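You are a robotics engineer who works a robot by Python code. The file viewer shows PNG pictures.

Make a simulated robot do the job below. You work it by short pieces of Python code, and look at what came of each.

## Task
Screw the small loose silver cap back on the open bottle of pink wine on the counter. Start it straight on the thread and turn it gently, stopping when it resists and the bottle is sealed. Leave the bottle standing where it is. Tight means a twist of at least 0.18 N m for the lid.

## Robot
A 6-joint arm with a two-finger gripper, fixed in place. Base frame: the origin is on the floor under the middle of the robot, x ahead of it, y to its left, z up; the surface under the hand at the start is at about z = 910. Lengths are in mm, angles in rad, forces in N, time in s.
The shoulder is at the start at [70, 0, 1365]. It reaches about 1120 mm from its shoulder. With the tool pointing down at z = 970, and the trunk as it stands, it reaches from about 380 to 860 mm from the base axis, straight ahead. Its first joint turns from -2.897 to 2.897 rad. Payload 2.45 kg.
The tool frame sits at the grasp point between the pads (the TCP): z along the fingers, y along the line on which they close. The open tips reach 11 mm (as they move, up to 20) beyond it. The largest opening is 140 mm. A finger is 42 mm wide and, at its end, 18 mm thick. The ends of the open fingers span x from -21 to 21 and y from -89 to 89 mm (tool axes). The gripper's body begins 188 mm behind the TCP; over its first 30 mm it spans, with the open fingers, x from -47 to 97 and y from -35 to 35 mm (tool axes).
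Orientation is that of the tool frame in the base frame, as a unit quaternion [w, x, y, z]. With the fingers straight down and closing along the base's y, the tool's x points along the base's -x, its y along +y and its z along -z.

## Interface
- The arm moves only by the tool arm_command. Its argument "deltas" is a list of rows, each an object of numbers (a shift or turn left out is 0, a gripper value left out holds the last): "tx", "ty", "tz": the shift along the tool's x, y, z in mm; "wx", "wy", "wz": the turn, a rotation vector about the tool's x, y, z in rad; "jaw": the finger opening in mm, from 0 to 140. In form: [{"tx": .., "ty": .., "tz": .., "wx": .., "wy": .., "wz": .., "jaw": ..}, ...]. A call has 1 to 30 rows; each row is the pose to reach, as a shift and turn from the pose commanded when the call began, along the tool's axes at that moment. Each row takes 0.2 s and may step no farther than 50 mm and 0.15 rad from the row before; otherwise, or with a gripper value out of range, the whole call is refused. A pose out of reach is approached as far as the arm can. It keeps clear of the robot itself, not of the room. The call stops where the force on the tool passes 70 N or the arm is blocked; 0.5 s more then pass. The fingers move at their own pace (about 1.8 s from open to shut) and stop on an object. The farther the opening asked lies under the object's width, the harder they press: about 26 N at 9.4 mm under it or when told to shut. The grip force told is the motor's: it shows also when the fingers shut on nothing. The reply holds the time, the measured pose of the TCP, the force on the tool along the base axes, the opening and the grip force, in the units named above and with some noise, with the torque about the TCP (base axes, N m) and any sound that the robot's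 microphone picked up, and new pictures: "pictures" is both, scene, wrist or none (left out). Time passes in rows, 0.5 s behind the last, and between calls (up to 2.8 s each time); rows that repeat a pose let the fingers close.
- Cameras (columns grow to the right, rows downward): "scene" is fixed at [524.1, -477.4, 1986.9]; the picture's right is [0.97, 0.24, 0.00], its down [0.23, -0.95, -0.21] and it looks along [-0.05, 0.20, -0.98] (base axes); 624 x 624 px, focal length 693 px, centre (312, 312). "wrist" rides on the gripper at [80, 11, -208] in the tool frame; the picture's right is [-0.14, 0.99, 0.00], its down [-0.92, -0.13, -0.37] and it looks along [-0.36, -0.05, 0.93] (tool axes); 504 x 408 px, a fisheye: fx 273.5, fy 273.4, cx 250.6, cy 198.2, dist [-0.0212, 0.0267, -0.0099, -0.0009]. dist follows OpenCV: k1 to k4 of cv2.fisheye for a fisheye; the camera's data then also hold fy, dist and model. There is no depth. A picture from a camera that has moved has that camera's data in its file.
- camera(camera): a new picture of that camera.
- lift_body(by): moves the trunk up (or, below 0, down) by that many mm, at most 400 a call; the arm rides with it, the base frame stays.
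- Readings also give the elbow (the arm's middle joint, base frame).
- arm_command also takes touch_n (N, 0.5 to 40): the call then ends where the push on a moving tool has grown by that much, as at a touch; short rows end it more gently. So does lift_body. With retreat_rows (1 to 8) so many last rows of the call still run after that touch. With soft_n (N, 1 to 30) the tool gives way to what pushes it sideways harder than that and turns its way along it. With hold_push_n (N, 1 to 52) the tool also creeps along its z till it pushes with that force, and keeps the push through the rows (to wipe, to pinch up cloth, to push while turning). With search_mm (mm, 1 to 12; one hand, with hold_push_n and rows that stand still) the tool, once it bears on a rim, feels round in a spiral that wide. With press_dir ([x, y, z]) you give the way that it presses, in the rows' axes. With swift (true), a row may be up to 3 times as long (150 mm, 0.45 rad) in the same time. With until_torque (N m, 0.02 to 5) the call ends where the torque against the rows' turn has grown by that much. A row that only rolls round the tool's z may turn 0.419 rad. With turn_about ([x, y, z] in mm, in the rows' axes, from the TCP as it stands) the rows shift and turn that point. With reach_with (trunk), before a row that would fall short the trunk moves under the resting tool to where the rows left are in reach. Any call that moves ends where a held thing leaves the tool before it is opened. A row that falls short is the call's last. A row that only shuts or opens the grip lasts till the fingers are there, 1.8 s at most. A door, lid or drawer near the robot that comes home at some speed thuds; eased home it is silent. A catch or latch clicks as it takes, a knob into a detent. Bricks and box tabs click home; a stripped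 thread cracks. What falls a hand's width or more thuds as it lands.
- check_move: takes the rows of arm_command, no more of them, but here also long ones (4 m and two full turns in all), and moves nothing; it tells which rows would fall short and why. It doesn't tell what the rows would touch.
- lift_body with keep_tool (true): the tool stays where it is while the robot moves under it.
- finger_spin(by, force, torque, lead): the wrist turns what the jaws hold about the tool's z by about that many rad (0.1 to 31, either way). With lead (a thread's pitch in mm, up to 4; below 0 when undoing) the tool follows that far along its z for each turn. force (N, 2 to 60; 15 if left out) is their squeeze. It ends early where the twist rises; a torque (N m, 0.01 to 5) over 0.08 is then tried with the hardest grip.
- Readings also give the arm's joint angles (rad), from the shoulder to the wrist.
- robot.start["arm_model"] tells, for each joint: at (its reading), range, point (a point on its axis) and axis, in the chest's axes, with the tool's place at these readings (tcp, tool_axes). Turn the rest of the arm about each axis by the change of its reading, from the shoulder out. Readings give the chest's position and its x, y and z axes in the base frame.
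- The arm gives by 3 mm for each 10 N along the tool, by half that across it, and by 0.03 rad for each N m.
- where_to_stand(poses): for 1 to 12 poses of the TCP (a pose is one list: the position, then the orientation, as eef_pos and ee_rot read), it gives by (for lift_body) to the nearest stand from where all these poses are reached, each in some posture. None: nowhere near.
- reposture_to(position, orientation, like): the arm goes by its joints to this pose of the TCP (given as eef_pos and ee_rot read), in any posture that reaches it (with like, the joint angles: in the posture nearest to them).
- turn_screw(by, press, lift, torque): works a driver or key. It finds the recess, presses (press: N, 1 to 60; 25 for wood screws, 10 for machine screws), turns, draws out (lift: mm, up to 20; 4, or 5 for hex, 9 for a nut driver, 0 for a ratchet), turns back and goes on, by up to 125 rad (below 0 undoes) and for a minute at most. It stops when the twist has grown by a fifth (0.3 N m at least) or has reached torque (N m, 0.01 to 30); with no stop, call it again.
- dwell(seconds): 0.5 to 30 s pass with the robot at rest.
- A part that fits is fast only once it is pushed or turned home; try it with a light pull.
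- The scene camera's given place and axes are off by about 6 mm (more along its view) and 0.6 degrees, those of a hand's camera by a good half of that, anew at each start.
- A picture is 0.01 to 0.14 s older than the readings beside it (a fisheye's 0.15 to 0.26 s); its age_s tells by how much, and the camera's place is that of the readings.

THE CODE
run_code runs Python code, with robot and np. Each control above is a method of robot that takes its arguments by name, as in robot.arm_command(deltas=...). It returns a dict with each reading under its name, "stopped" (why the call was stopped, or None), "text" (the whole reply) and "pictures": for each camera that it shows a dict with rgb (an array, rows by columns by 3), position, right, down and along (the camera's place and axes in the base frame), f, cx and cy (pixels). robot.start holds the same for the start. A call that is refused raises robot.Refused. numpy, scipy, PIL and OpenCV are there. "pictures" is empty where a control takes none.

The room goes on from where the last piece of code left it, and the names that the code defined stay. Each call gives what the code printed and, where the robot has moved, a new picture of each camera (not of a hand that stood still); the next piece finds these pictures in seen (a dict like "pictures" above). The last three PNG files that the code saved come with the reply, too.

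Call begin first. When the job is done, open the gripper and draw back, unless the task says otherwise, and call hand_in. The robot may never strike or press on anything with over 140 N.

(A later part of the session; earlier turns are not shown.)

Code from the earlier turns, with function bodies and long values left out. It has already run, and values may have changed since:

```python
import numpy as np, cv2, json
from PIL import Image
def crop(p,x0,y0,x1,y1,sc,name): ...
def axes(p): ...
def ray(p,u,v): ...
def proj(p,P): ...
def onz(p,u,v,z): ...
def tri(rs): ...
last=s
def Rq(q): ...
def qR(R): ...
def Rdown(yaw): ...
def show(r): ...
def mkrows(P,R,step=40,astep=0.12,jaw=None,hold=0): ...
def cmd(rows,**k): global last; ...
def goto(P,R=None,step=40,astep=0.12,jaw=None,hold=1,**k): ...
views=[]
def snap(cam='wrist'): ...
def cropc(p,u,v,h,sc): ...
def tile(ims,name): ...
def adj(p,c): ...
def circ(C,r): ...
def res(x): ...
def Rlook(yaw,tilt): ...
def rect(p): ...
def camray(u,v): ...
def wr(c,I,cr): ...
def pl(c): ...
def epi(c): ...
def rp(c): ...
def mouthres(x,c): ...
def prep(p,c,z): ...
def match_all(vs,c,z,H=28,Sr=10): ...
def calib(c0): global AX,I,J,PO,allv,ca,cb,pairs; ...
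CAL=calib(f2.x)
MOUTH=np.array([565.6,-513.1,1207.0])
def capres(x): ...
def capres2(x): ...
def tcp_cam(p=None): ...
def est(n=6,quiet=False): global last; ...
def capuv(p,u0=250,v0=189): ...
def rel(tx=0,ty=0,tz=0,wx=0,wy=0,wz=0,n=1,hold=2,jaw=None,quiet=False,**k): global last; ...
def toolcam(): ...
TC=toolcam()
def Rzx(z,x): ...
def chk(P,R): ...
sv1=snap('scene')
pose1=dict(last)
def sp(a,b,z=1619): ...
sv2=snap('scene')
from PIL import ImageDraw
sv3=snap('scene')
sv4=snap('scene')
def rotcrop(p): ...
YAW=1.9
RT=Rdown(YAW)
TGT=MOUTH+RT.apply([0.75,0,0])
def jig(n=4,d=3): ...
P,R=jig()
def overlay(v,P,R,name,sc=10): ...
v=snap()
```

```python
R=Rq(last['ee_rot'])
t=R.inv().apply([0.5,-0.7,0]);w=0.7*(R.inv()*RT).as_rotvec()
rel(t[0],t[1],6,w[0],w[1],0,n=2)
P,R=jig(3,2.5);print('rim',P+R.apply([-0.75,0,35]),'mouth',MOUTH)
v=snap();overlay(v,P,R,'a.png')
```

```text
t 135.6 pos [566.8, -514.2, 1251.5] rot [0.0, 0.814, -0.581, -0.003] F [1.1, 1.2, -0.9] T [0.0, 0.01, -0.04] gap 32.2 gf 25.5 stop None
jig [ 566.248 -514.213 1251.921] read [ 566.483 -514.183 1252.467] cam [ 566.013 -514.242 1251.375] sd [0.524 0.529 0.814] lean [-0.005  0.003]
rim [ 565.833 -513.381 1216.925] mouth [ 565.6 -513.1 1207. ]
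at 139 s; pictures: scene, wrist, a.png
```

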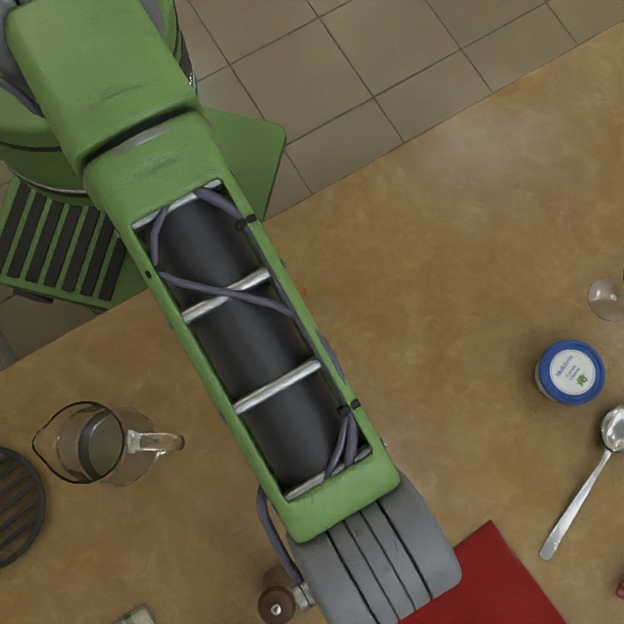

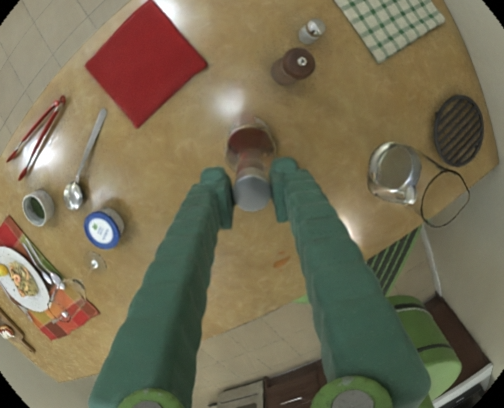

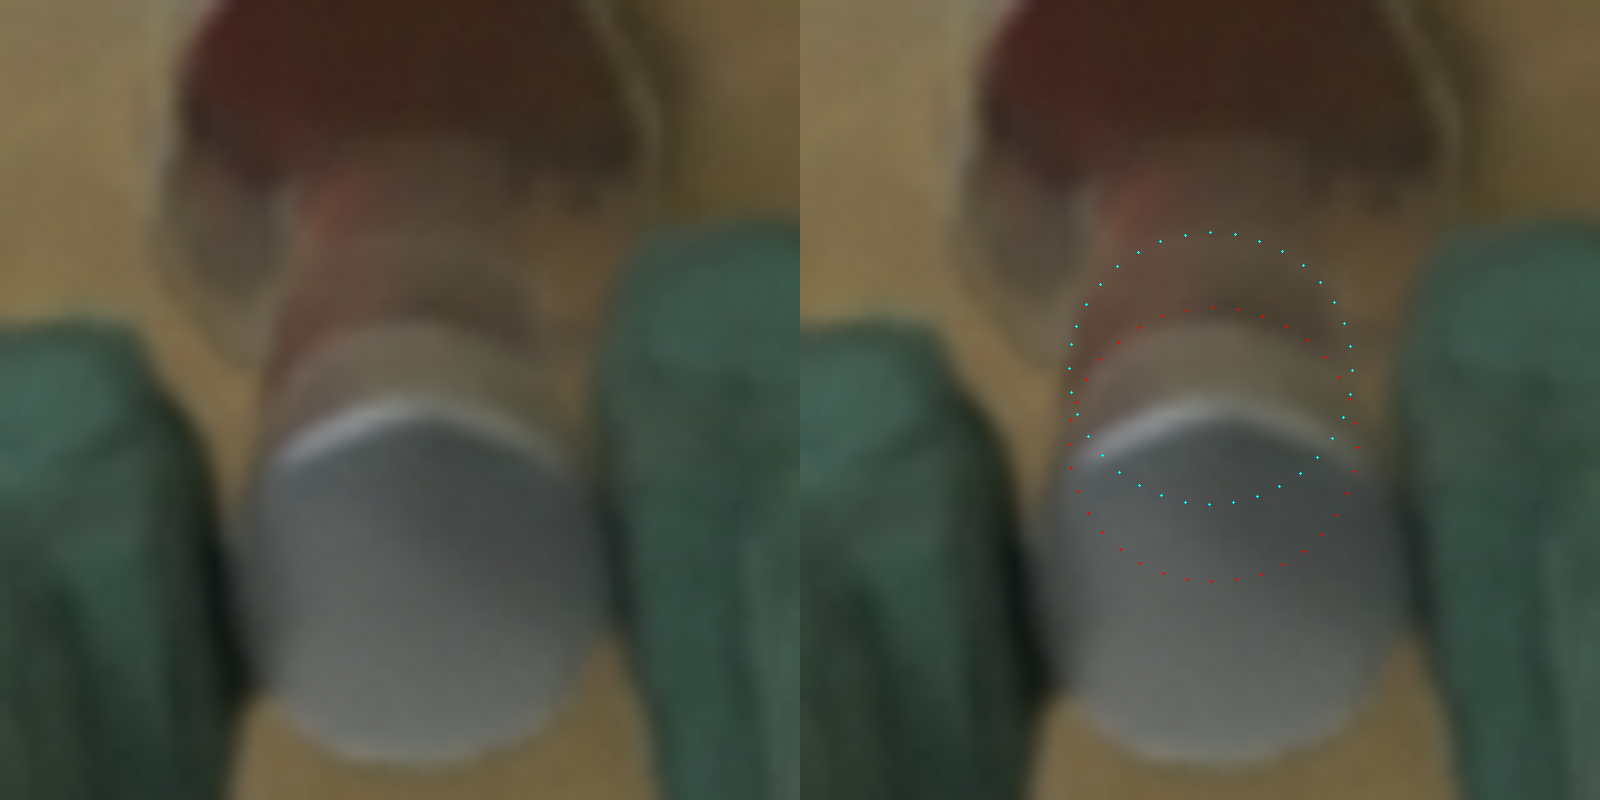

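```python
rel(ty=-0.7,tz=3,hold=1)
base=robot.dwell(seconds=2);print(base['mean force'],base['ft_torque'])
rel(tz=30,n=30,hold=0,touch_n=2);print(last['text'])
r=robot.dwell(seconds=2);print(r['eef_pos'],tcp_cam()[0],r['mean force'],r['ft_torque'])
v=snap();overlay(v,np.array(r['eef_pos']),Rq(r['ee_rot']),'a.png')
```

```text
t 139.3 pos [565.9, -515.4, 1248.9] rot [0.0, 0.814, -0.581, -0.003] F [-0.1, -0.2, 0.3] T [0.01, -0.02, -0.02] gap 32.2 gf 26.5 stop None
[-0.05, 0.03, -0.08] [0.0, -0.01, 0.01]
t 147.7 pos [566.5, -513.9, 1219.1] rot [0.0, 0.814, -0.581, -0.003] F [0.0, 0.6, -1.0] T [-0.03, -0.02, 0.01] gap 32.2 gf 25.5 stop None
clock: 147.7
eef_pos: [566.5, -513.9, 1219.1]
ee_rot: [0.0, 0.814, -0.581, -0.003]
contact_force: [0.0, 0.6, -1.0]
ft_torque: [-0.03, -0.02, 0.01]
finger_gap: 32.2
finger_force: 25.5
joint angles: [0.803, 0.843, 0.0, 1.021, 0.0, 1.283, -2.704]
elbow: [303.6, -243.0, 1611.8]
joints allow a turn about the tool's z of: [5.585, -0.175]
trunk travel left (down, up): [-175.0, 55.0]
chest position: [39.9, 0.4, 1365.4]
chest axes: [[1.0, 0.0, 0.0], [0.0, 1.0, 0.0], [0.0, 0.0, 1.0]]
[566.5, -513.9, 1219.2] [ 566.499 -514.999 1219.503] [-0.16, 0.39, -0.21] [0.02, -0.02, -0.01]
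at 150 s; pictures: scene, wrist, a.png
```

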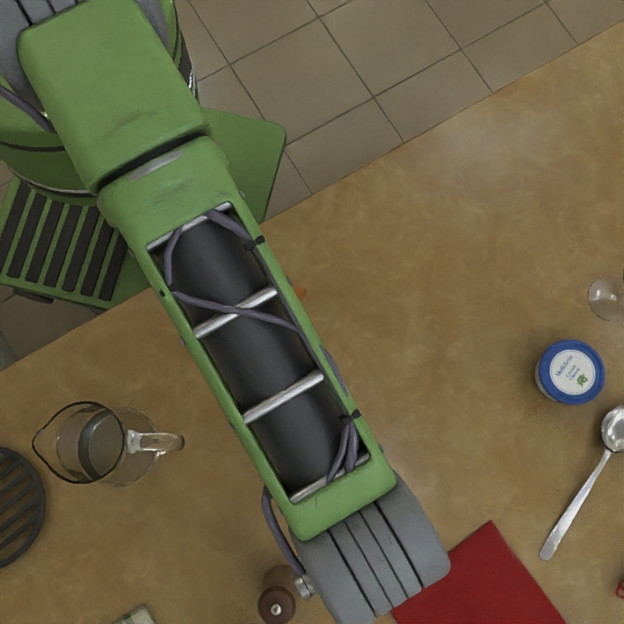

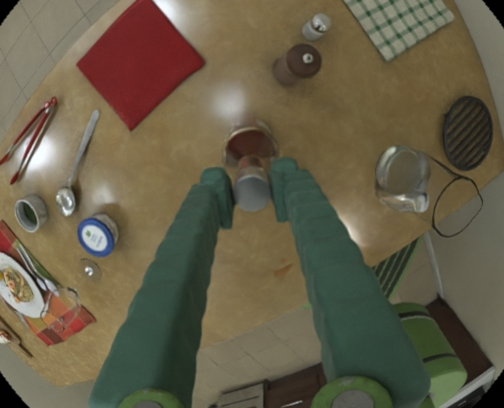

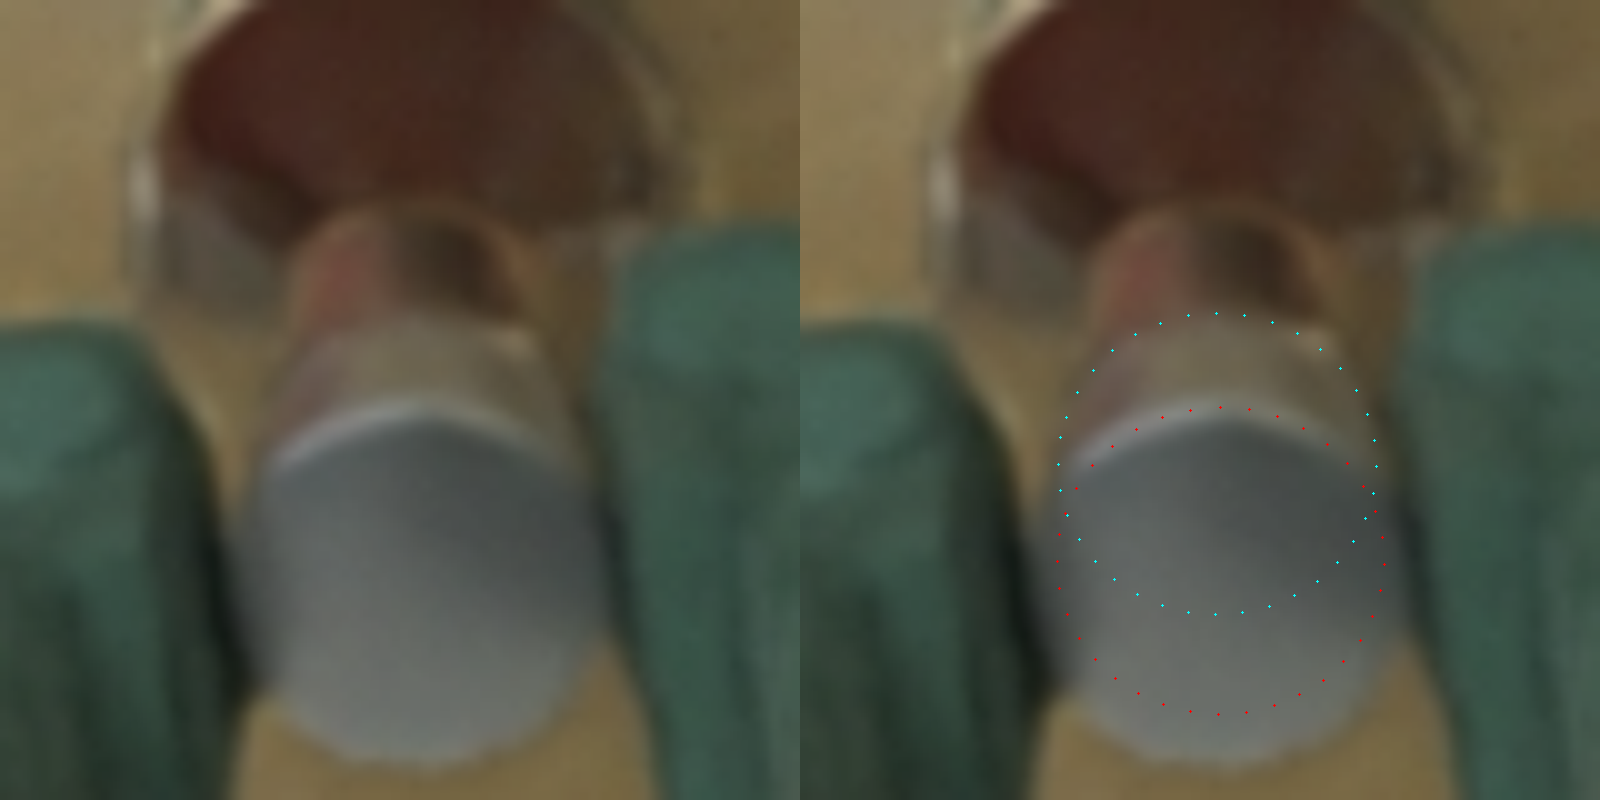

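```python
rel(tz=9,n=18,hold=0,touch_n=2.5);print(last['text'])
r=robot.dwell(seconds=2);print(r['eef_pos'],tcp_cam()[0],r['mean force'],r['ft_torque'])
v=snap();overlay(v,np.array(r['eef_pos']),Rq(r['ee_rot']),'a.png')
```

```text
t 150.8 pos [566.2, -513.9, 1217.5] rot [0.0, 0.814, -0.581, -0.003] F [-1.1, 0.7, -1.1] T [0.03, -0.03, -0.04] gap 32.2 gf 25.9 stop stopped in row 3: the force on the tool changed by as much as was asked; the commanded pose now lies on the row's line, as far along as the tool got
clock: 150.8
eef_pos: [566.2, -513.9, 1217.5]
ee_rot: [0.0, 0.814, -0.581, -0.003]
contact_force: [-1.1, 0.7, -1.1]
ft_torque: [0.03, -0.03, -0.04]
finger_gap: 32.2
finger_force: 25.9
joint angles: [0.803, 0.845, 0.0, 1.023, 0.0, 1.279, -2.704]
elbow: [307.1, -239.1, 1611.8]
joints allow a turn about the tool's z of: [5.585, -0.175]
trunk travel left (down, up): [-175.0, 55.0]
chest position: [39.9, 0.4, 1365.4]
chest axes: [[1.0, 0.0, 0.0], [0.0, 1.0, 0.0], [0.0, 0.0, 1.0]]
stopped in row 3: the force on the tool changed by as much as was asked; the commanded pose now lies on the row's line, as far along as the tool got
[566.2, -513.9, 1217.5] [ 566.476 -513.579 1217.237] [-0.36, 0.45, -0.08] [0.02, 0.0, -0.03]
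at 153 s; pictures: scene, wrist, a.png
```

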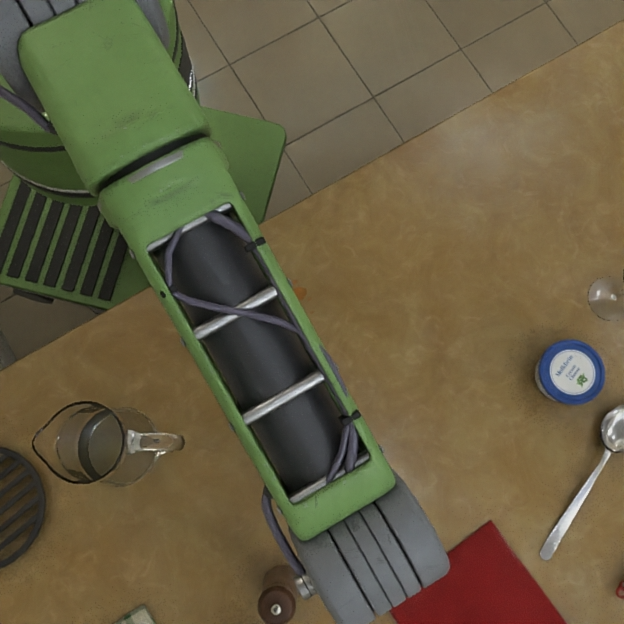

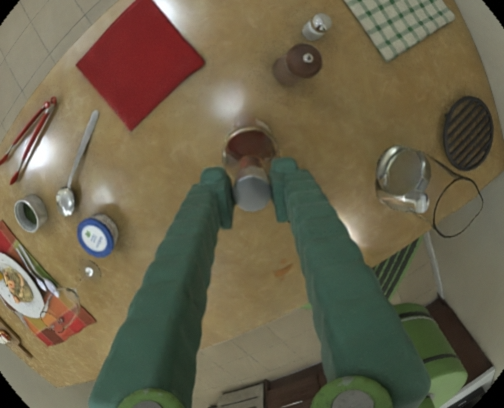

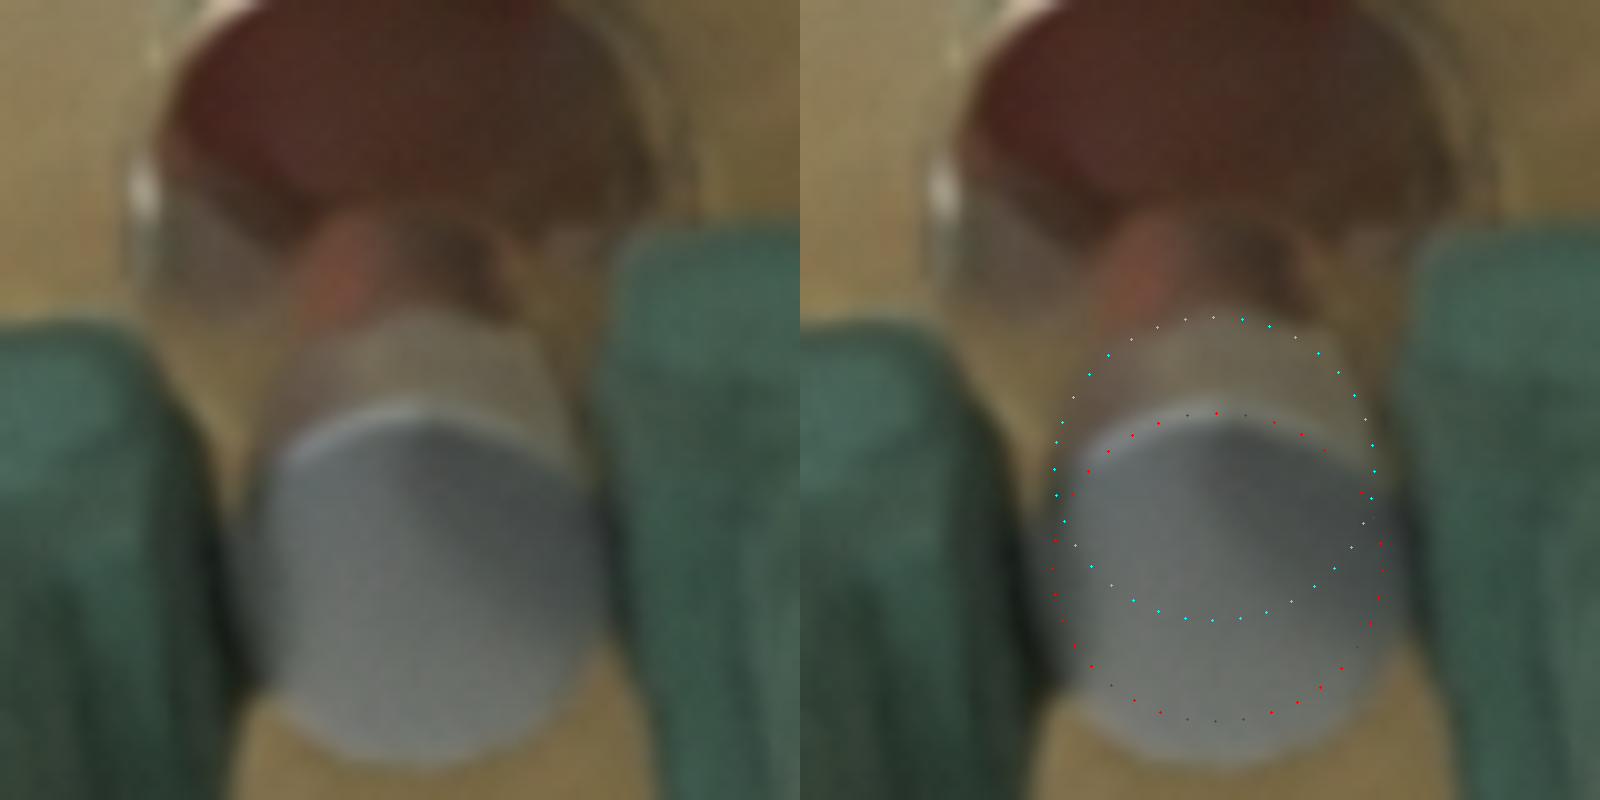

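```python
def yawof(r):
    x=Rq(r['ee_rot']).apply([-1,0,0]);return np.arctan2(x[1],x[0])
def meas(n=6):
    T=[];F=[]
    for i in range(n):
        r=robot.dwell(seconds=0.5);T.append(r['ft_torque']);F.append(r['mean force'])
    print('   meas F',np.mean(F,0),'T',np.mean(T,0),'+-%.3f'%(np.std(T,0)[2]/np.sqrt(n)),'pos',r['eef_pos'],'camz %.1f'%tcp_cam()[0][2],'yaw %.3f'%yawof(r),'gap',r['finger_gap'],r['finger_force'])
    return np.mean(T,0),np.mean(F,0)
meas()
cmd([{'tz':0}]*8,hold_push_n=8);print(last['text']);meas()
rel(wz=0.8,n=16,hold=1,hold_push_n=8,until_torque=0.1);print(last['text']);meas()
v=snap();cropc(v,250,165,50,8).save('a.png')
```

```text
meas F [-0.387  0.655 -0.035] T [ 0.005  0.008 -0.003] +-0.009 pos [566.2, -513.9, 1217.5] camz 1217.2 yaw 1.902 gap 32.2 26.2
t 157.8 pos [566.3, -514.3, 1217.5] rot [-0.001, 0.814, -0.581, -0.002] F [-0.7, 1.3, 9.5] T [0.11, 0.07, 0.02] gap 32.2 gf 26.1 stop None
clock: 157.8
eef_pos: [566.3, -514.3, 1217.5]
ee_rot: [-0.001, 0.814, -0.581, -0.002]
contact_force: [-0.7, 1.3, 9.5]
mean force: [-0.61, 1.41, 7.42]
ft_torque: [0.11, 0.07, 0.02]
finger_gap: 32.2
finger_force: 26.1
joint angles: [0.803, 0.848, 0.0, 1.018, 0.0, 1.279, -2.705]
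elbow: [303.7, -243.5, 1609.3]
joints allow a turn about the tool's z of: [5.585, -0.175]
trunk travel left (down, up): [-175.0, 55.0]
chest position: [37.4, 0.8, 1365.3]
chest axes: [[1.0, 0.0, 0.0005], [0.0, 1.0, -0.0006], [-0.0005, 0.0006, 1.0]]
   meas F [-0.828  1.42   8.893] T [0.038 0.01  0.01 ] +-0.005 pos [566.2, -514.0, 1217.4] camz 1217.2 yaw 1.902 gap 32.2 26.5
t 164.4 pos [565.9, -513.9, 1217.6] rot [0.0, -0.524, 0.851, 0.001] F [-1.2, 1.3, 6.0] T [0.06, 0.07, 0.03] gap 32.2 gf 26.5 stop None
clock: 164.4
eef_pos: [565.9, -513.9, 1217.6]
ee_rot: [0.0, -0.524, 0.851, 0.001]
contact_force: [-1.2, 1.3, 6.0]
ft_torque: [0.06, 0.07, 0.03]
finger_gap: 32.2
finger_force: 26.5
joint angles: [0.803, 0.841, 0.0, 1.03, 0.0, 1.271, -1.908]
elbow: [303.6, -242.3, 1613.3]
joints allow a turn about the tool's z of: [4.887, -1.047]
trunk travel left (down, up): [-175.0, 55.0]
chest position: [37.6, 0.6, 1365.2]
chest axes: [[1.0, 0.0, 0.0004], [0.0, 1.0, -0.0004], [-0.0004, 0.0004, 1.0]]
   meas F [-0.773  1.233  6.763] T [0.022 0.038 0.003] +-0.006 pos [565.7, -513.9, 1217.6] camz 1215.9 yaw 1.103 gap 32.2 25.9
at 167 s; pictures: scene, wrist, a.png
```

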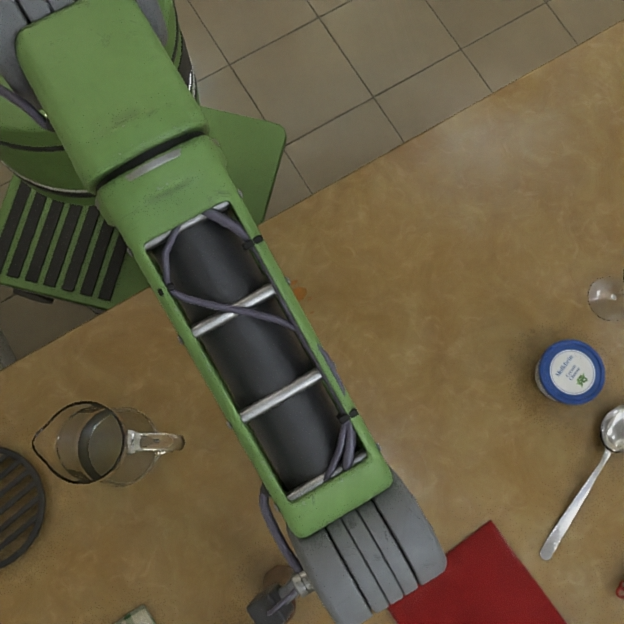

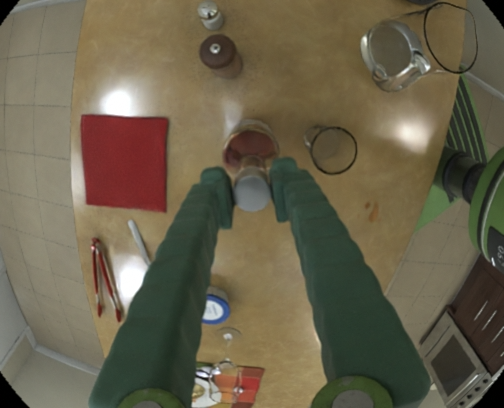

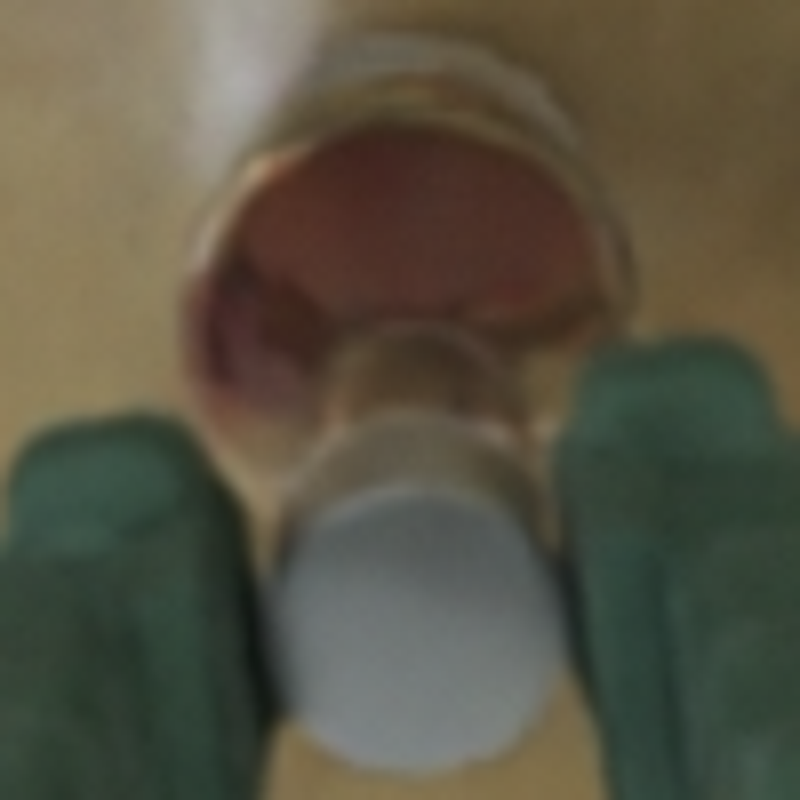

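```python
turned=0.8
t=Rq(last['ee_rot']).inv().apply([-0.3,0.45,0])
for k in range(5):
    tx,ty=(t[0],t[1]) if k==0 else (0,0)
    y0=yawof(last)
    rel(tx,ty,wz=0.8,n=16,hold=1,hold_push_n=12,until_torque=0.1)
    turned+=(y0-yawof(last)+np.pi)%(2*np.pi)-np.pi
    print('turned %.2f'%turned,[l for l in last['text'].split('\n') if 'sound' in l or 'heard' in l or 'allow' in l]);T,F=meas()
    if last['stopped'] or T[2]>0.07: break
print(last['text'])
v=snap();cropc(v,250,165,50,8).save('a.png')
```

```text
t 171.0 pos [565.5, -513.7, 1217.1] rot [0.001, -0.153, 0.988, 0.0] F [-1.0, 1.8, 12.8] T [0.1, 0.04, 0.0] gap 32.2 gf 25.6 stop None
turned 1.60 ["joints allow a turn about the tool's z of: [4.014, -1.92]"]
   meas F [-0.947  1.962 12.405] T [0.118 0.048 0.025] +-0.007 pos [565.6, -513.8, 1217.1] camz 1216.4 yaw 0.305 gap 32.2 25.9
t 177.8 pos [566.6, -515.2, 1216.1] rot [0.001, 0.245, 0.97, 0.0] F [-0.8, 1.8, 12.1] T [0.06, 0.02, 0.01] gap 32.2 gf 26.2 stop None
turned 2.40 ["joints allow a turn about the tool's z of: [3.316, -2.618]"]
   meas F [-0.523  1.65  11.472] T [0.043 0.027 0.013] +-0.009 pos [566.6, -514.9, 1216.0] camz 1215.5 yaw -0.495 gap 32.2 26.1
t 184.5 pos [567.1, -513.5, 1216.2] rot [0.001, 0.604, 0.797, -0.001] F [-0.9, 1.1, 13.0] T [0.01, 0.1, 0.03] gap 32.2 gf 25.9 stop None
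turned 3.20 ["joints allow a turn about the tool's z of: [2.443, -3.491]"]
   meas F [-0.668  1.548 10.642] T [-0.008  0.06   0.   ] +-0.006 pos [567.0, -513.3, 1216.1] camz 1215.8 yaw -1.300 gap 32.2 25.7
t 191.2 pos [567.9, -513.5, 1214.6] rot [0.002, 0.867, 0.498, 0.0] F [-0.9, 1.3, 11.4] T [0.02, 0.14, 0.03] gap 32.2 gf 25.7 stop None
turned 4.00 ["joints allow a turn about the tool's z of: [1.571, -4.189]"]
   meas F [-0.     2.007 12.162] T [0.077 0.107 0.005] +-0.004 pos [565.9, -513.3, 1214.5] camz 1214.6 yaw -2.099 gap 32.2 26.2
t 199.7 pos [567.8, -513.9, 1214.3] rot [0.001, 0.992, 0.125, -0.001] F [-0.1, 1.0, 1.4] T [0.04, 0.02, 0.01] gap 32.2 gf 25.8 stop stopped in row 17: the torque grew by the amount asked; the commanded pose is now the measured one
turned 4.79 ["joints allow a turn about the tool's z of: [0.873, -5.061]"]
   meas F [-0.103  0.807  2.158] T [ 0.007 -0.015  0.003] +-0.007 pos [567.8, -513.8, 1214.3] camz 1213.1 yaw -2.891 gap 32.2 25.9
clock: 199.7
eef_pos: [567.8, -513.9, 1214.3]
ee_rot: [0.001, 0.992, 0.125, -0.001]
contact_force: [-0.1, 1.0, 1.4]
ft_torque: [0.04, 0.02, 0.01]
finger_gap: 32.2
finger_force: 25.8
joint angles: [0.799, 0.841, 0.0, 1.038, -0.003, 1.26, 2.093]
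elbow: [307.3, -241.9, 1612.4]
joints allow a turn about the tool's z of: [0.873, -5.061]
trunk travel left (down, up): [-175.0, 55.0]
chest position: [37.9, 0.4, 1365.1]
chest axes: [[1.0, 0.0, 0.0002], [0.0, 1.0, -0.0002], [-0.0002, 0.0002, 1.0]]
stopped in row 17: the torque grew by the amount asked; the commanded pose is now the measured one
at 203 s; pictures: scene, wrist, a.png
```

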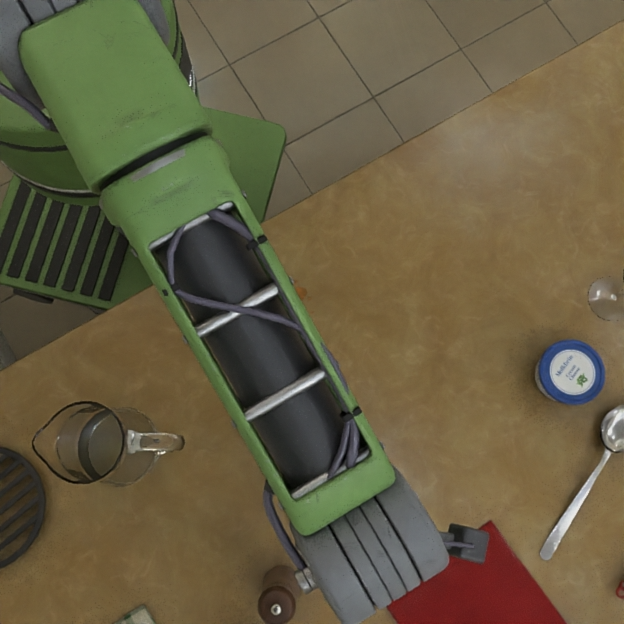

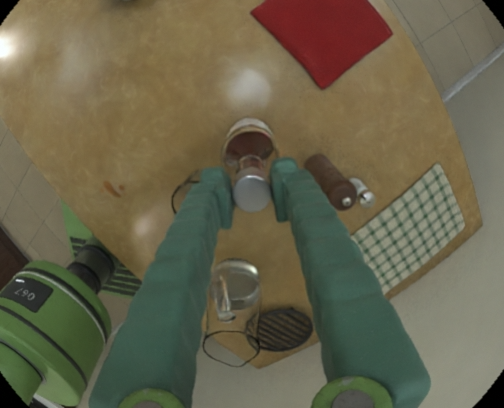

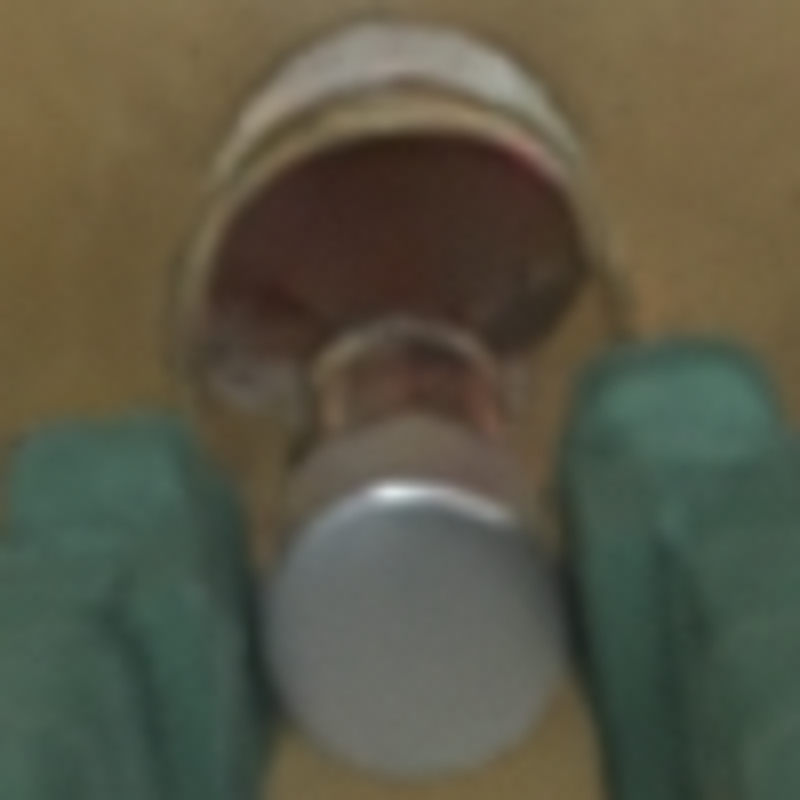

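```python
cmd([{'tz':0}]*12,hold_push_n=20);T,F=meas()
for k in range(4):
    if np.hypot(F[0],F[1])<1.0: break
    d=np.r_[F[:2],0];d=d/np.linalg.norm(d)*0.5
    t=Rq(last['ee_rot']).inv().apply(d)
    rel(t[0],t[1],n=2,hold=3,hold_push_n=20);T,F=meas(4)
v=snap();cropc(v,250,165,50,8).save('a.png')
```

```text
t 205.3 pos [567.9, -514.3, 1214.0] rot [0.004, 0.992, 0.125, 0.001] F [-0.7, 2.1, 21.3] T [0.02, 0.01, 0.06] gap 32.2 gf 26.1 stop None
   meas F [-0.96   2.412 20.665] T [0.05  0.038 0.027] +-0.010 pos [568.0, -514.4, 1213.9] camz 1213.0 yaw -2.891 gap 32.2 25.5
t 209.6 pos [566.9, -514.6, 1213.7] rot [0.005, 0.992, 0.125, 0.001] F [0.5, 1.2, 20.2] T [0.04, 0.0, 0.0] gap 32.2 gf 25.4 stop None
   meas F [-0.848  1.403 20.38 ] T [0.038 0.013 0.033] +-0.013 pos [566.9, -514.7, 1213.6] camz 1211.6 yaw -2.891 gap 32.2 25.5
t 212.8 pos [566.9, -514.6, 1213.5] rot [0.005, 0.992, 0.125, 0.001] F [-0.4, 0.9, 20.7] T [0.0, 0.0, 0.03] gap 32.2 gf 25.5 stop None
   meas F [-1.045  1.54  20.383] T [0.025 0.035 0.05 ] +-0.009 pos [566.9, -514.7, 1213.4] camz 1211.5 yaw -2.891 gap 32.2 26.2
t 216.0 pos [566.8, -514.4, 1213.4] rot [0.006, 0.992, 0.126, 0.001] F [-0.8, -1.0, 19.9] T [-0.02, -0.01, 0.06] gap 32.2 gf 26.1 stop None
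   meas F [-0.307 -0.67  20.28 ] T [-0.005  0.005  0.048] +-0.009 pos [566.8, -514.4, 1213.3] camz 1212.9 yaw -2.889 gap 32.2 25.6
at 218 s; pictures: scene, wrist, a.png
```

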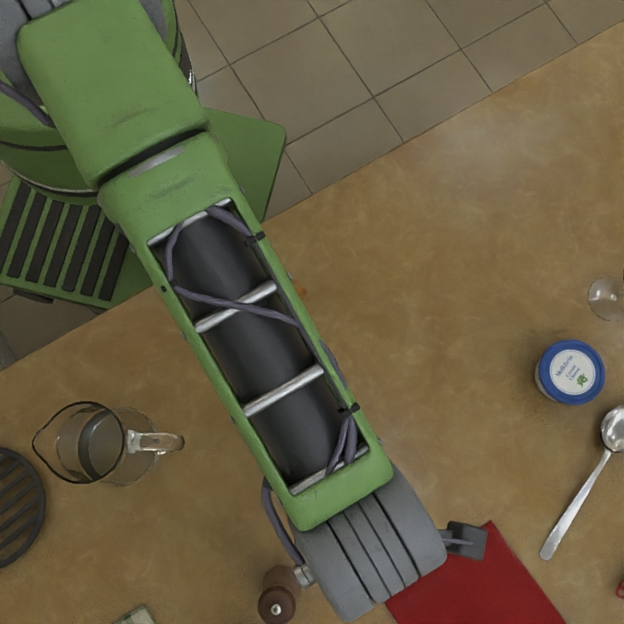

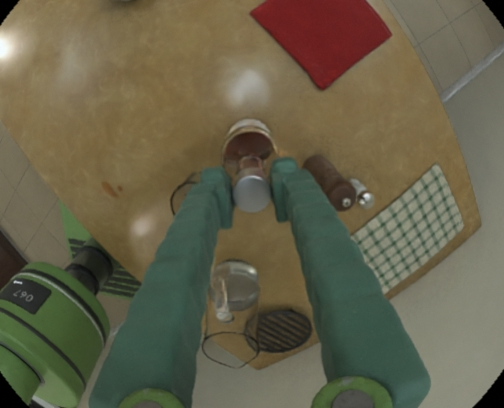

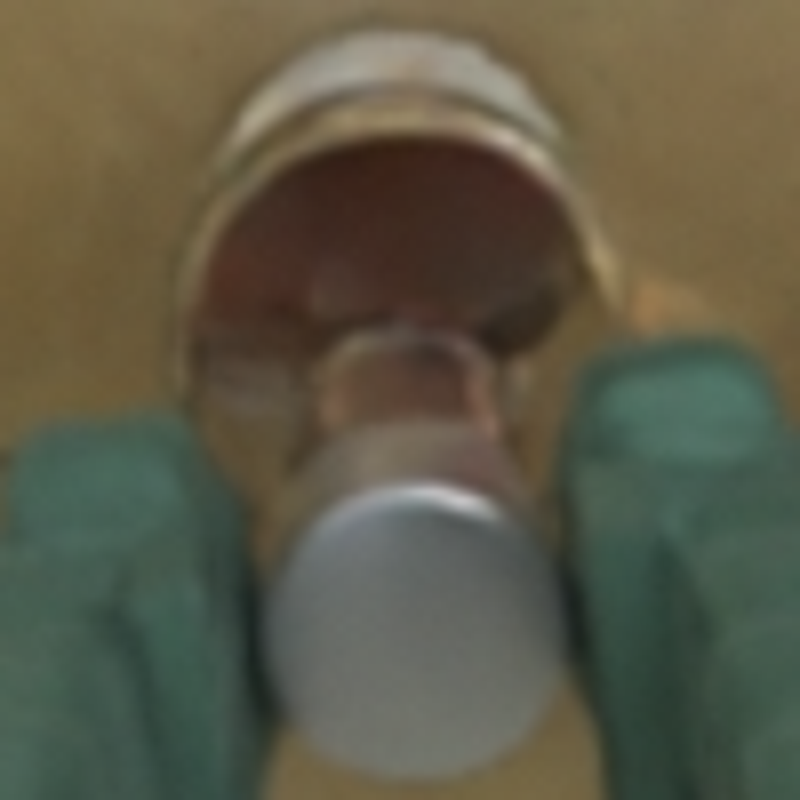

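```python
log=[]
for k in range(12):
    rel(wz=0.02,n=2,hold=2,hold_push_n=20,until_torque=0.25,quiet=True)
    print(k,'T now',last['ft_torque'][2],last['stopped'],[l for l in last['text'].split('\n') if 'sound' in l or 'heard' in l or 'crack' in l])
    T,F=meas(5);log.append((yawof(last),T[2]))
    if last['stopped'] or T[2]>0.24: break
v=snap();cropc(v,250,165,50,8).save('a.png')
```

```text
0 T now 0.11 None []
   meas F [-0.078 -0.804 20.044] T [-0.006 -0.     0.074] +-0.005 pos [567.5, -514.1, 1211.8] camz 1211.9 yaw -2.905 gap 32.2 26.0
1 T now 0.12 None []
   meas F [ 0.522 -0.978 19.498] T [-0.006  0.01   0.09 ] +-0.007 pos [566.0, -513.5, 1212.2] camz 1211.5 yaw -2.925 gap 32.2 25.9
2 T now 0.1 None []
   meas F [-0.158 -0.822 19.312] T [-0.002  0.034  0.114] +-0.012 pos [566.1, -513.4, 1211.7] camz 1211.1 yaw -2.945 gap 32.2 25.6
3 T now 0.16 None []
   meas F [ 0.272 -1.194 19.802] T [-0.008  0.008  0.134] +-0.010 pos [566.6, -514.4, 1212.0] camz 1210.0 yaw -2.961 gap 32.2 25.7
4 T now 0.15 None []
   meas F [ 0.194  0.276 18.37 ] T [-0.008  0.02   0.15 ] +-0.007 pos [566.6, -514.0, 1210.7] camz 1209.9 yaw -2.983 gap 32.2 25.3
5 T now 0.1 None []
   meas F [ 0.322 -0.878 18.552] T [0.012 0.018 0.14 ] +-0.012 pos [567.6, -513.2, 1209.4] camz 1209.6 yaw -3.006 gap 32.2 25.9
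6 T now 0.17 None []
   meas F [ 0.236 -1.058 20.218] T [-0.004  0.01   0.176] +-0.008 pos [566.9, -514.0, 1209.3] camz 1208.2 yaw -3.027 gap 32.2 25.5
7 T now 0.16 None []
   meas F [ 0.064 -0.972 18.838] T [0.004 0.026 0.174] +-0.014 pos [566.3, -513.4, 1208.2] camz 1207.8 yaw -3.038 gap 32.2 25.6
8 T now 0.15 None []
   meas F [-0.034  0.116 20.272] T [0.018 0.048 0.17 ] +-0.008 pos [566.9, -513.9, 1207.3] camz 1206.4 yaw -3.064 gap 32.2 25.9
9 T now 0.2 None []
   meas F [ 0.33  -1.09  18.934] T [-0.016  0.024  0.21 ] +-0.006 pos [566.7, -513.8, 1206.9] camz 1206.5 yaw -3.082 gap 32.2 25.6
10 T now 0.21 None []
   meas F [ 0.24  -0.882 20.654] T [0.006 0.016 0.162] +-0.009 pos [567.9, -513.6, 1206.9] camz 1207.3 yaw -3.106 gap 32.6 26.2
11 T now 0.2 None []
   meas F [-0.64   0.632 18.324] T [0.034 0.026 0.138] +-0.010 pos [567.0, -514.6, 1205.3] camz 1205.9 yaw -3.128 gap 32.6 25.9
at 260 s; pictures: scene, wrist, a.png
```

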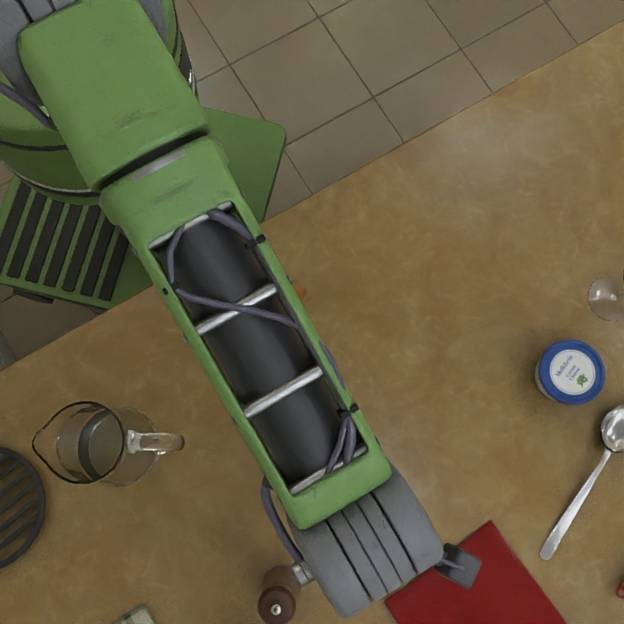

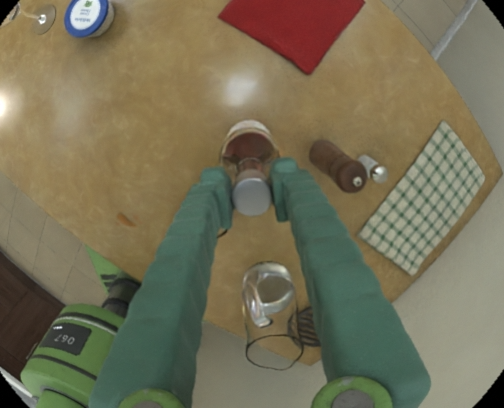

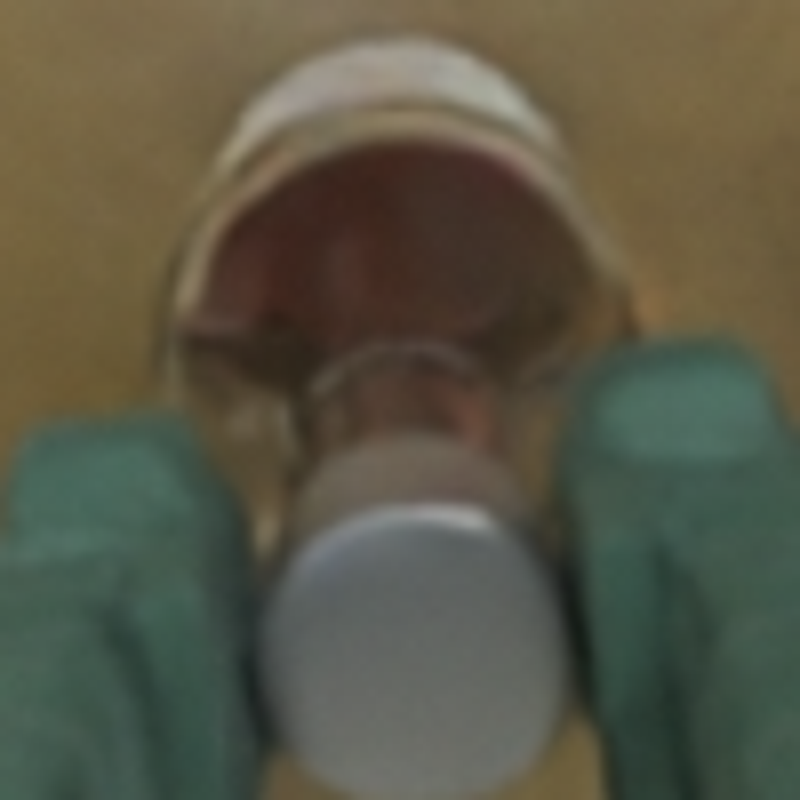

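```python
rel(wz=-0.012,n=2,hold=8,hold_push_n=2);meas(3)
cmd([{'jaw':36},{'jaw':42},{'jaw':50},{'jaw':60},{'jaw':60},{'jaw':60}])
rel(tz=-80,n=8,hold=0,jaw=100)
goto([600,-380,1290],Rdown(-1.8),step=25,jaw=140)
goto([600,-380,1200],Rlook(-1.8,1.0),hold=3); va=snap()
goto([577.5,-470.5,1175],Rlook(-1.8,1.0),step=25,hold=3); vb=snap()
def side(p,z0=890,z1=1230,w=60,sc=3,az=None):
    q=adj(p,CAL);d=MOUTH-q['position'];d[2]=0;d/=np.linalg.norm(d);e=np.array([d[1],-d[0],0])
    aa,zz=np.meshgrid(np.arange(-w,w,1/sc),np.arange(z1,z0,-1/sc))
    Pp=np.r_[MOUTH[:2],0]+aa.reshape(-1,1)*e+zz.reshape(-1,1)*np.array([0,0,1])
    uv=proj(q,Pp).astype(np.float32)
    return Image.fromarray(cv2.remap(p['rgb'],uv[:,0].reshape(aa.shape),uv[:,1].reshape(aa.shape),cv2.INTER_CUBIC))
tile([side(p) for p in (views[11],va,views[12],vb)],'a.png')
tile([side(p,1160,1225,28,10) for p in (views[12],vb)],'b.png')
```

```text
t 262.5 pos [567.1, -514.4, 1205.3] rot [0.004, 1.0, 0.012, -0.002] F [1.7, -0.2, 2.6] T [-0.04, -0.02, 0.0] gap 32.6 gf 25.8 stop None
   meas F [ 0.787 -0.767  2.557] T [-0.02   0.     0.007] +-0.003 pos [567.1, -514.4, 1205.3] camz 1206.4 yaw -3.118 gap 32.6 25.5
t 266.6 pos [566.9, -514.2, 1205.0] rot [0.004, 1.0, 0.011, -0.002] F [0.7, 0.5, -0.1] T [-0.02, 0.0, -0.01] gap 60.6 gf 0.1 stop None
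t 268.6 pos [566.5, -512.3, 1286.4] rot [0.003, 1.0, 0.012, -0.003] F [-0.9, 0.1, -0.9] T [0.02, 0.0, -0.03] gap 100.1 gf 0.0 stop None
t 271.5 pos [600.0, -378.9, 1288.9] rot [0.002, 0.782, 0.623, 0.002] F [-0.4, -1.0, 0.0] T [0.01, 0.03, 0.02] gap 140.1 gf 0.0 stop None
t 273.9 pos [601.9, -380.7, 1200.9] rot [0.296, 0.688, 0.545, -0.376] F [-0.4, 0.6, 0.5] T [0.0, -0.01, -0.01] gap 140.1 gf 0.0 stop None
t 275.4 pos [575.5, -472.4, 1175.5] rot [0.295, 0.688, 0.545, -0.377] F [0.0, -0.3, 0.4] T [-0.03, -0.01, 0.0] gap 140.1 gf 0.1 stop None
at 275 s; pictures: scene, wrist, a.png, b.png
```

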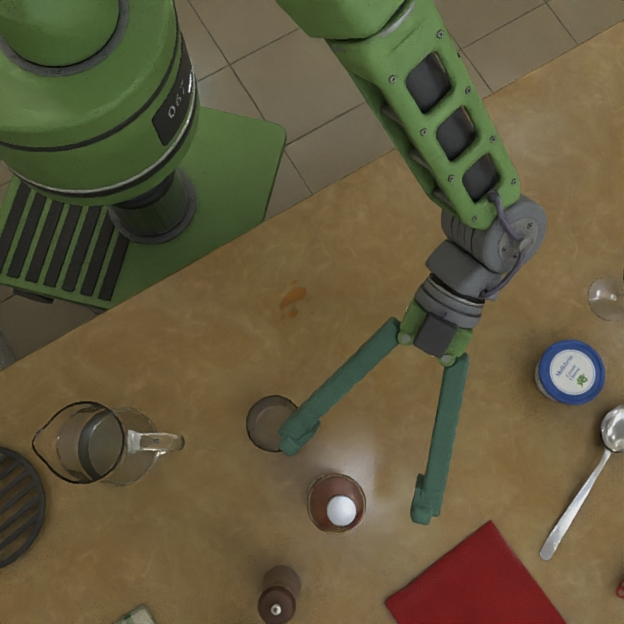

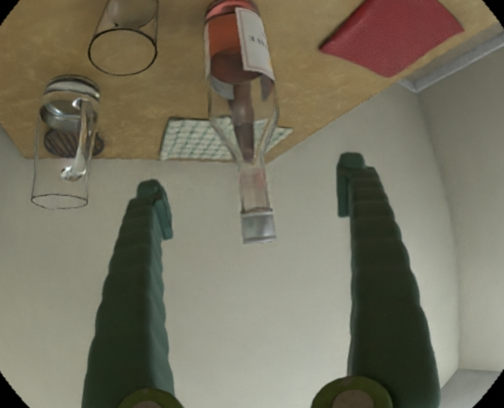

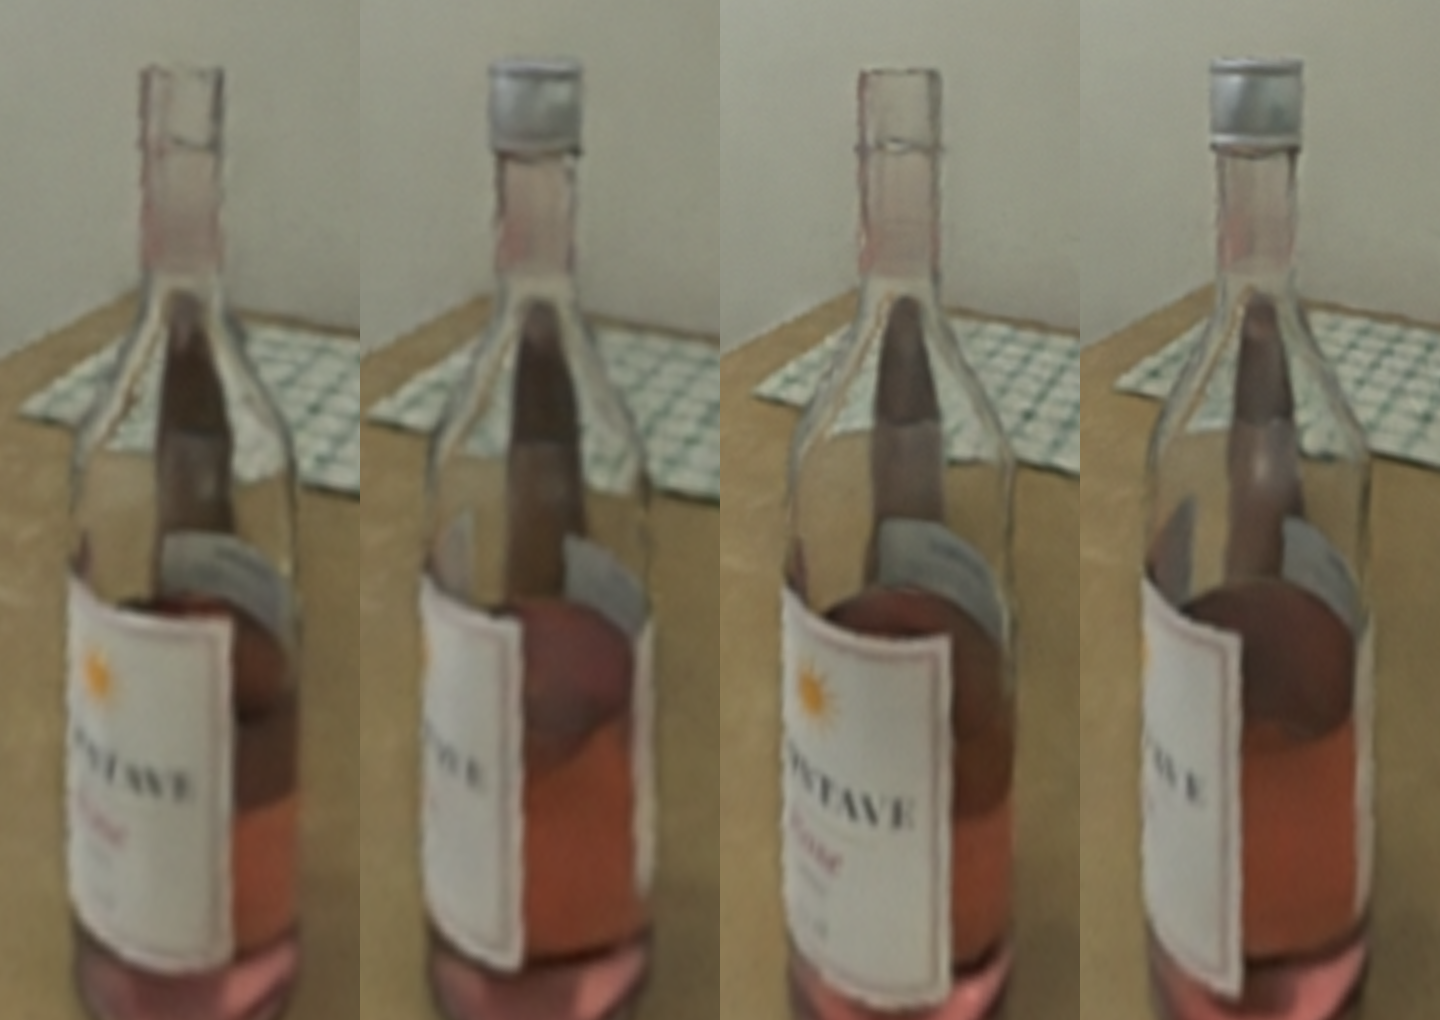

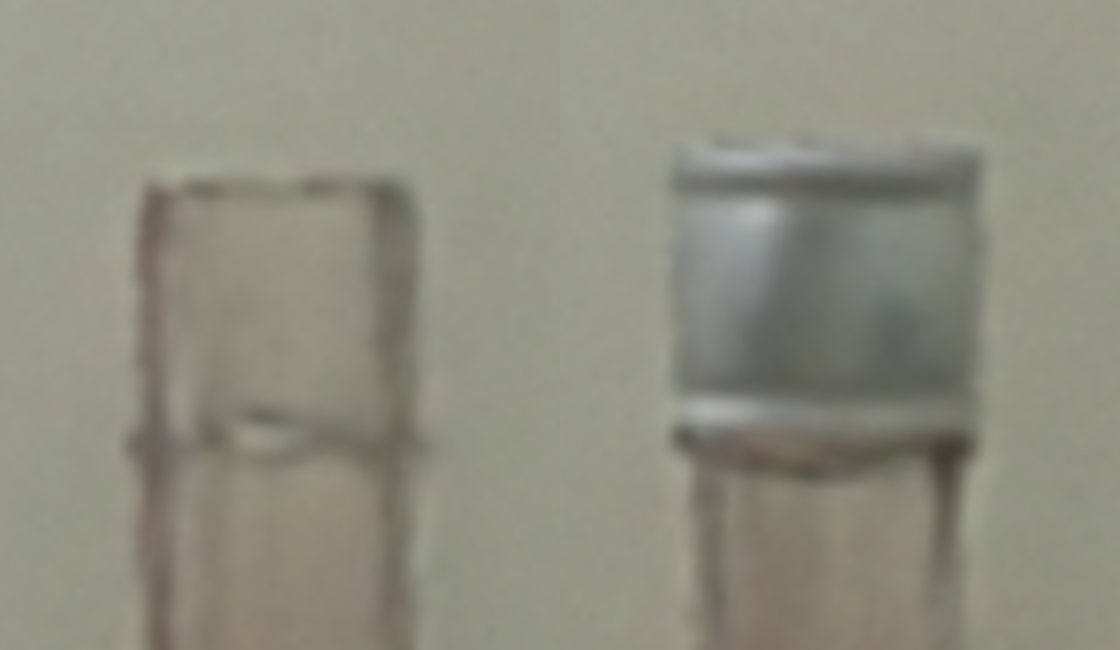

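```python
def unwrap(p,z0=935,z1=1045,r=36.3,C=None,sa=3,sz=1.2):
    C=MOUTH if C is None else C
    q=adj(p,CAL);aa,zz=np.meshgrid(np.radians(np.arange(-100,160,1/sa)),np.arange(z1,z0,-1/sz))
    Pp=np.c_[C[0]+r*np.cos(aa.ravel()),C[1]+r*np.sin(aa.ravel()),zz.ravel()]
    uv=proj(q,Pp).astype(np.float32)
    im=cv2.remap(p['rgb'],uv[:,0].reshape(aa.shape),uv[:,1].reshape(aa.shape),cv2.INTER_CUBIC).astype(float)
    vis=((q['position'][0]-Pp[:,0])*np.cos(aa.ravel())+(q['position'][1]-Pp[:,1])*np.sin(aa.ravel())>0).reshape(aa.shape)
    im=np.clip((im-50)*2,0,255)*vis[...,None]
    o=Image.fromarray(im.astype(np.uint8));d=ImageDraw.Draw(o)
    for a in range(-90,160,30): d.line([((a+100)*sa,0),((a+100)*sa,8)],fill=(255,0,0));d.text(((a+100)*sa+2,0),str(a),fill=(255,0,0))
    return o
def vt(ims,name):
    o=Image.new('RGB',(ims[0].width,sum(i.height+4 for i in ims)));y=0
    for i in ims:o.paste(i,(0,y));y+=i.height+4
    o.save(name)
for i,p in enumerate(views): 
    if i>=24: print(i,p['position'],'yaw %.2f'%yawof({'ee_rot':p['eef'][1]}))
n=len(views)
vt([unwrap(views[i]) for i in (12,9,10,n-5,n-4,n-3,n-1)],'a.png')
```

```text
24 [ 489.1 -509.  1557.3] yaw 0.49
25 [ 579.8 -592.7 1463.8] yaw 1.90
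26 [ 581.4 -594.9 1457.6] yaw 1.90
27 [ 582.7 -595.2 1426.4] yaw 1.90
28 [ 583.  -593.8 1424.1] yaw 1.90
29 [ 519.7 -581.7 1423. ] yaw 1.10
30 [ 646.9 -503.7 1420. ] yaw -2.89
31 [ 646.8 -503.6 1420.3] yaw -2.89
32 [ 646.1 -522.4 1413.6] yaw -3.12
33 [ 661.6 -171.5 1244.5] yaw -1.80
34 [ 636.3 -263.2 1218.8] yaw -1.80
at 275 s; pictures: a.png
```

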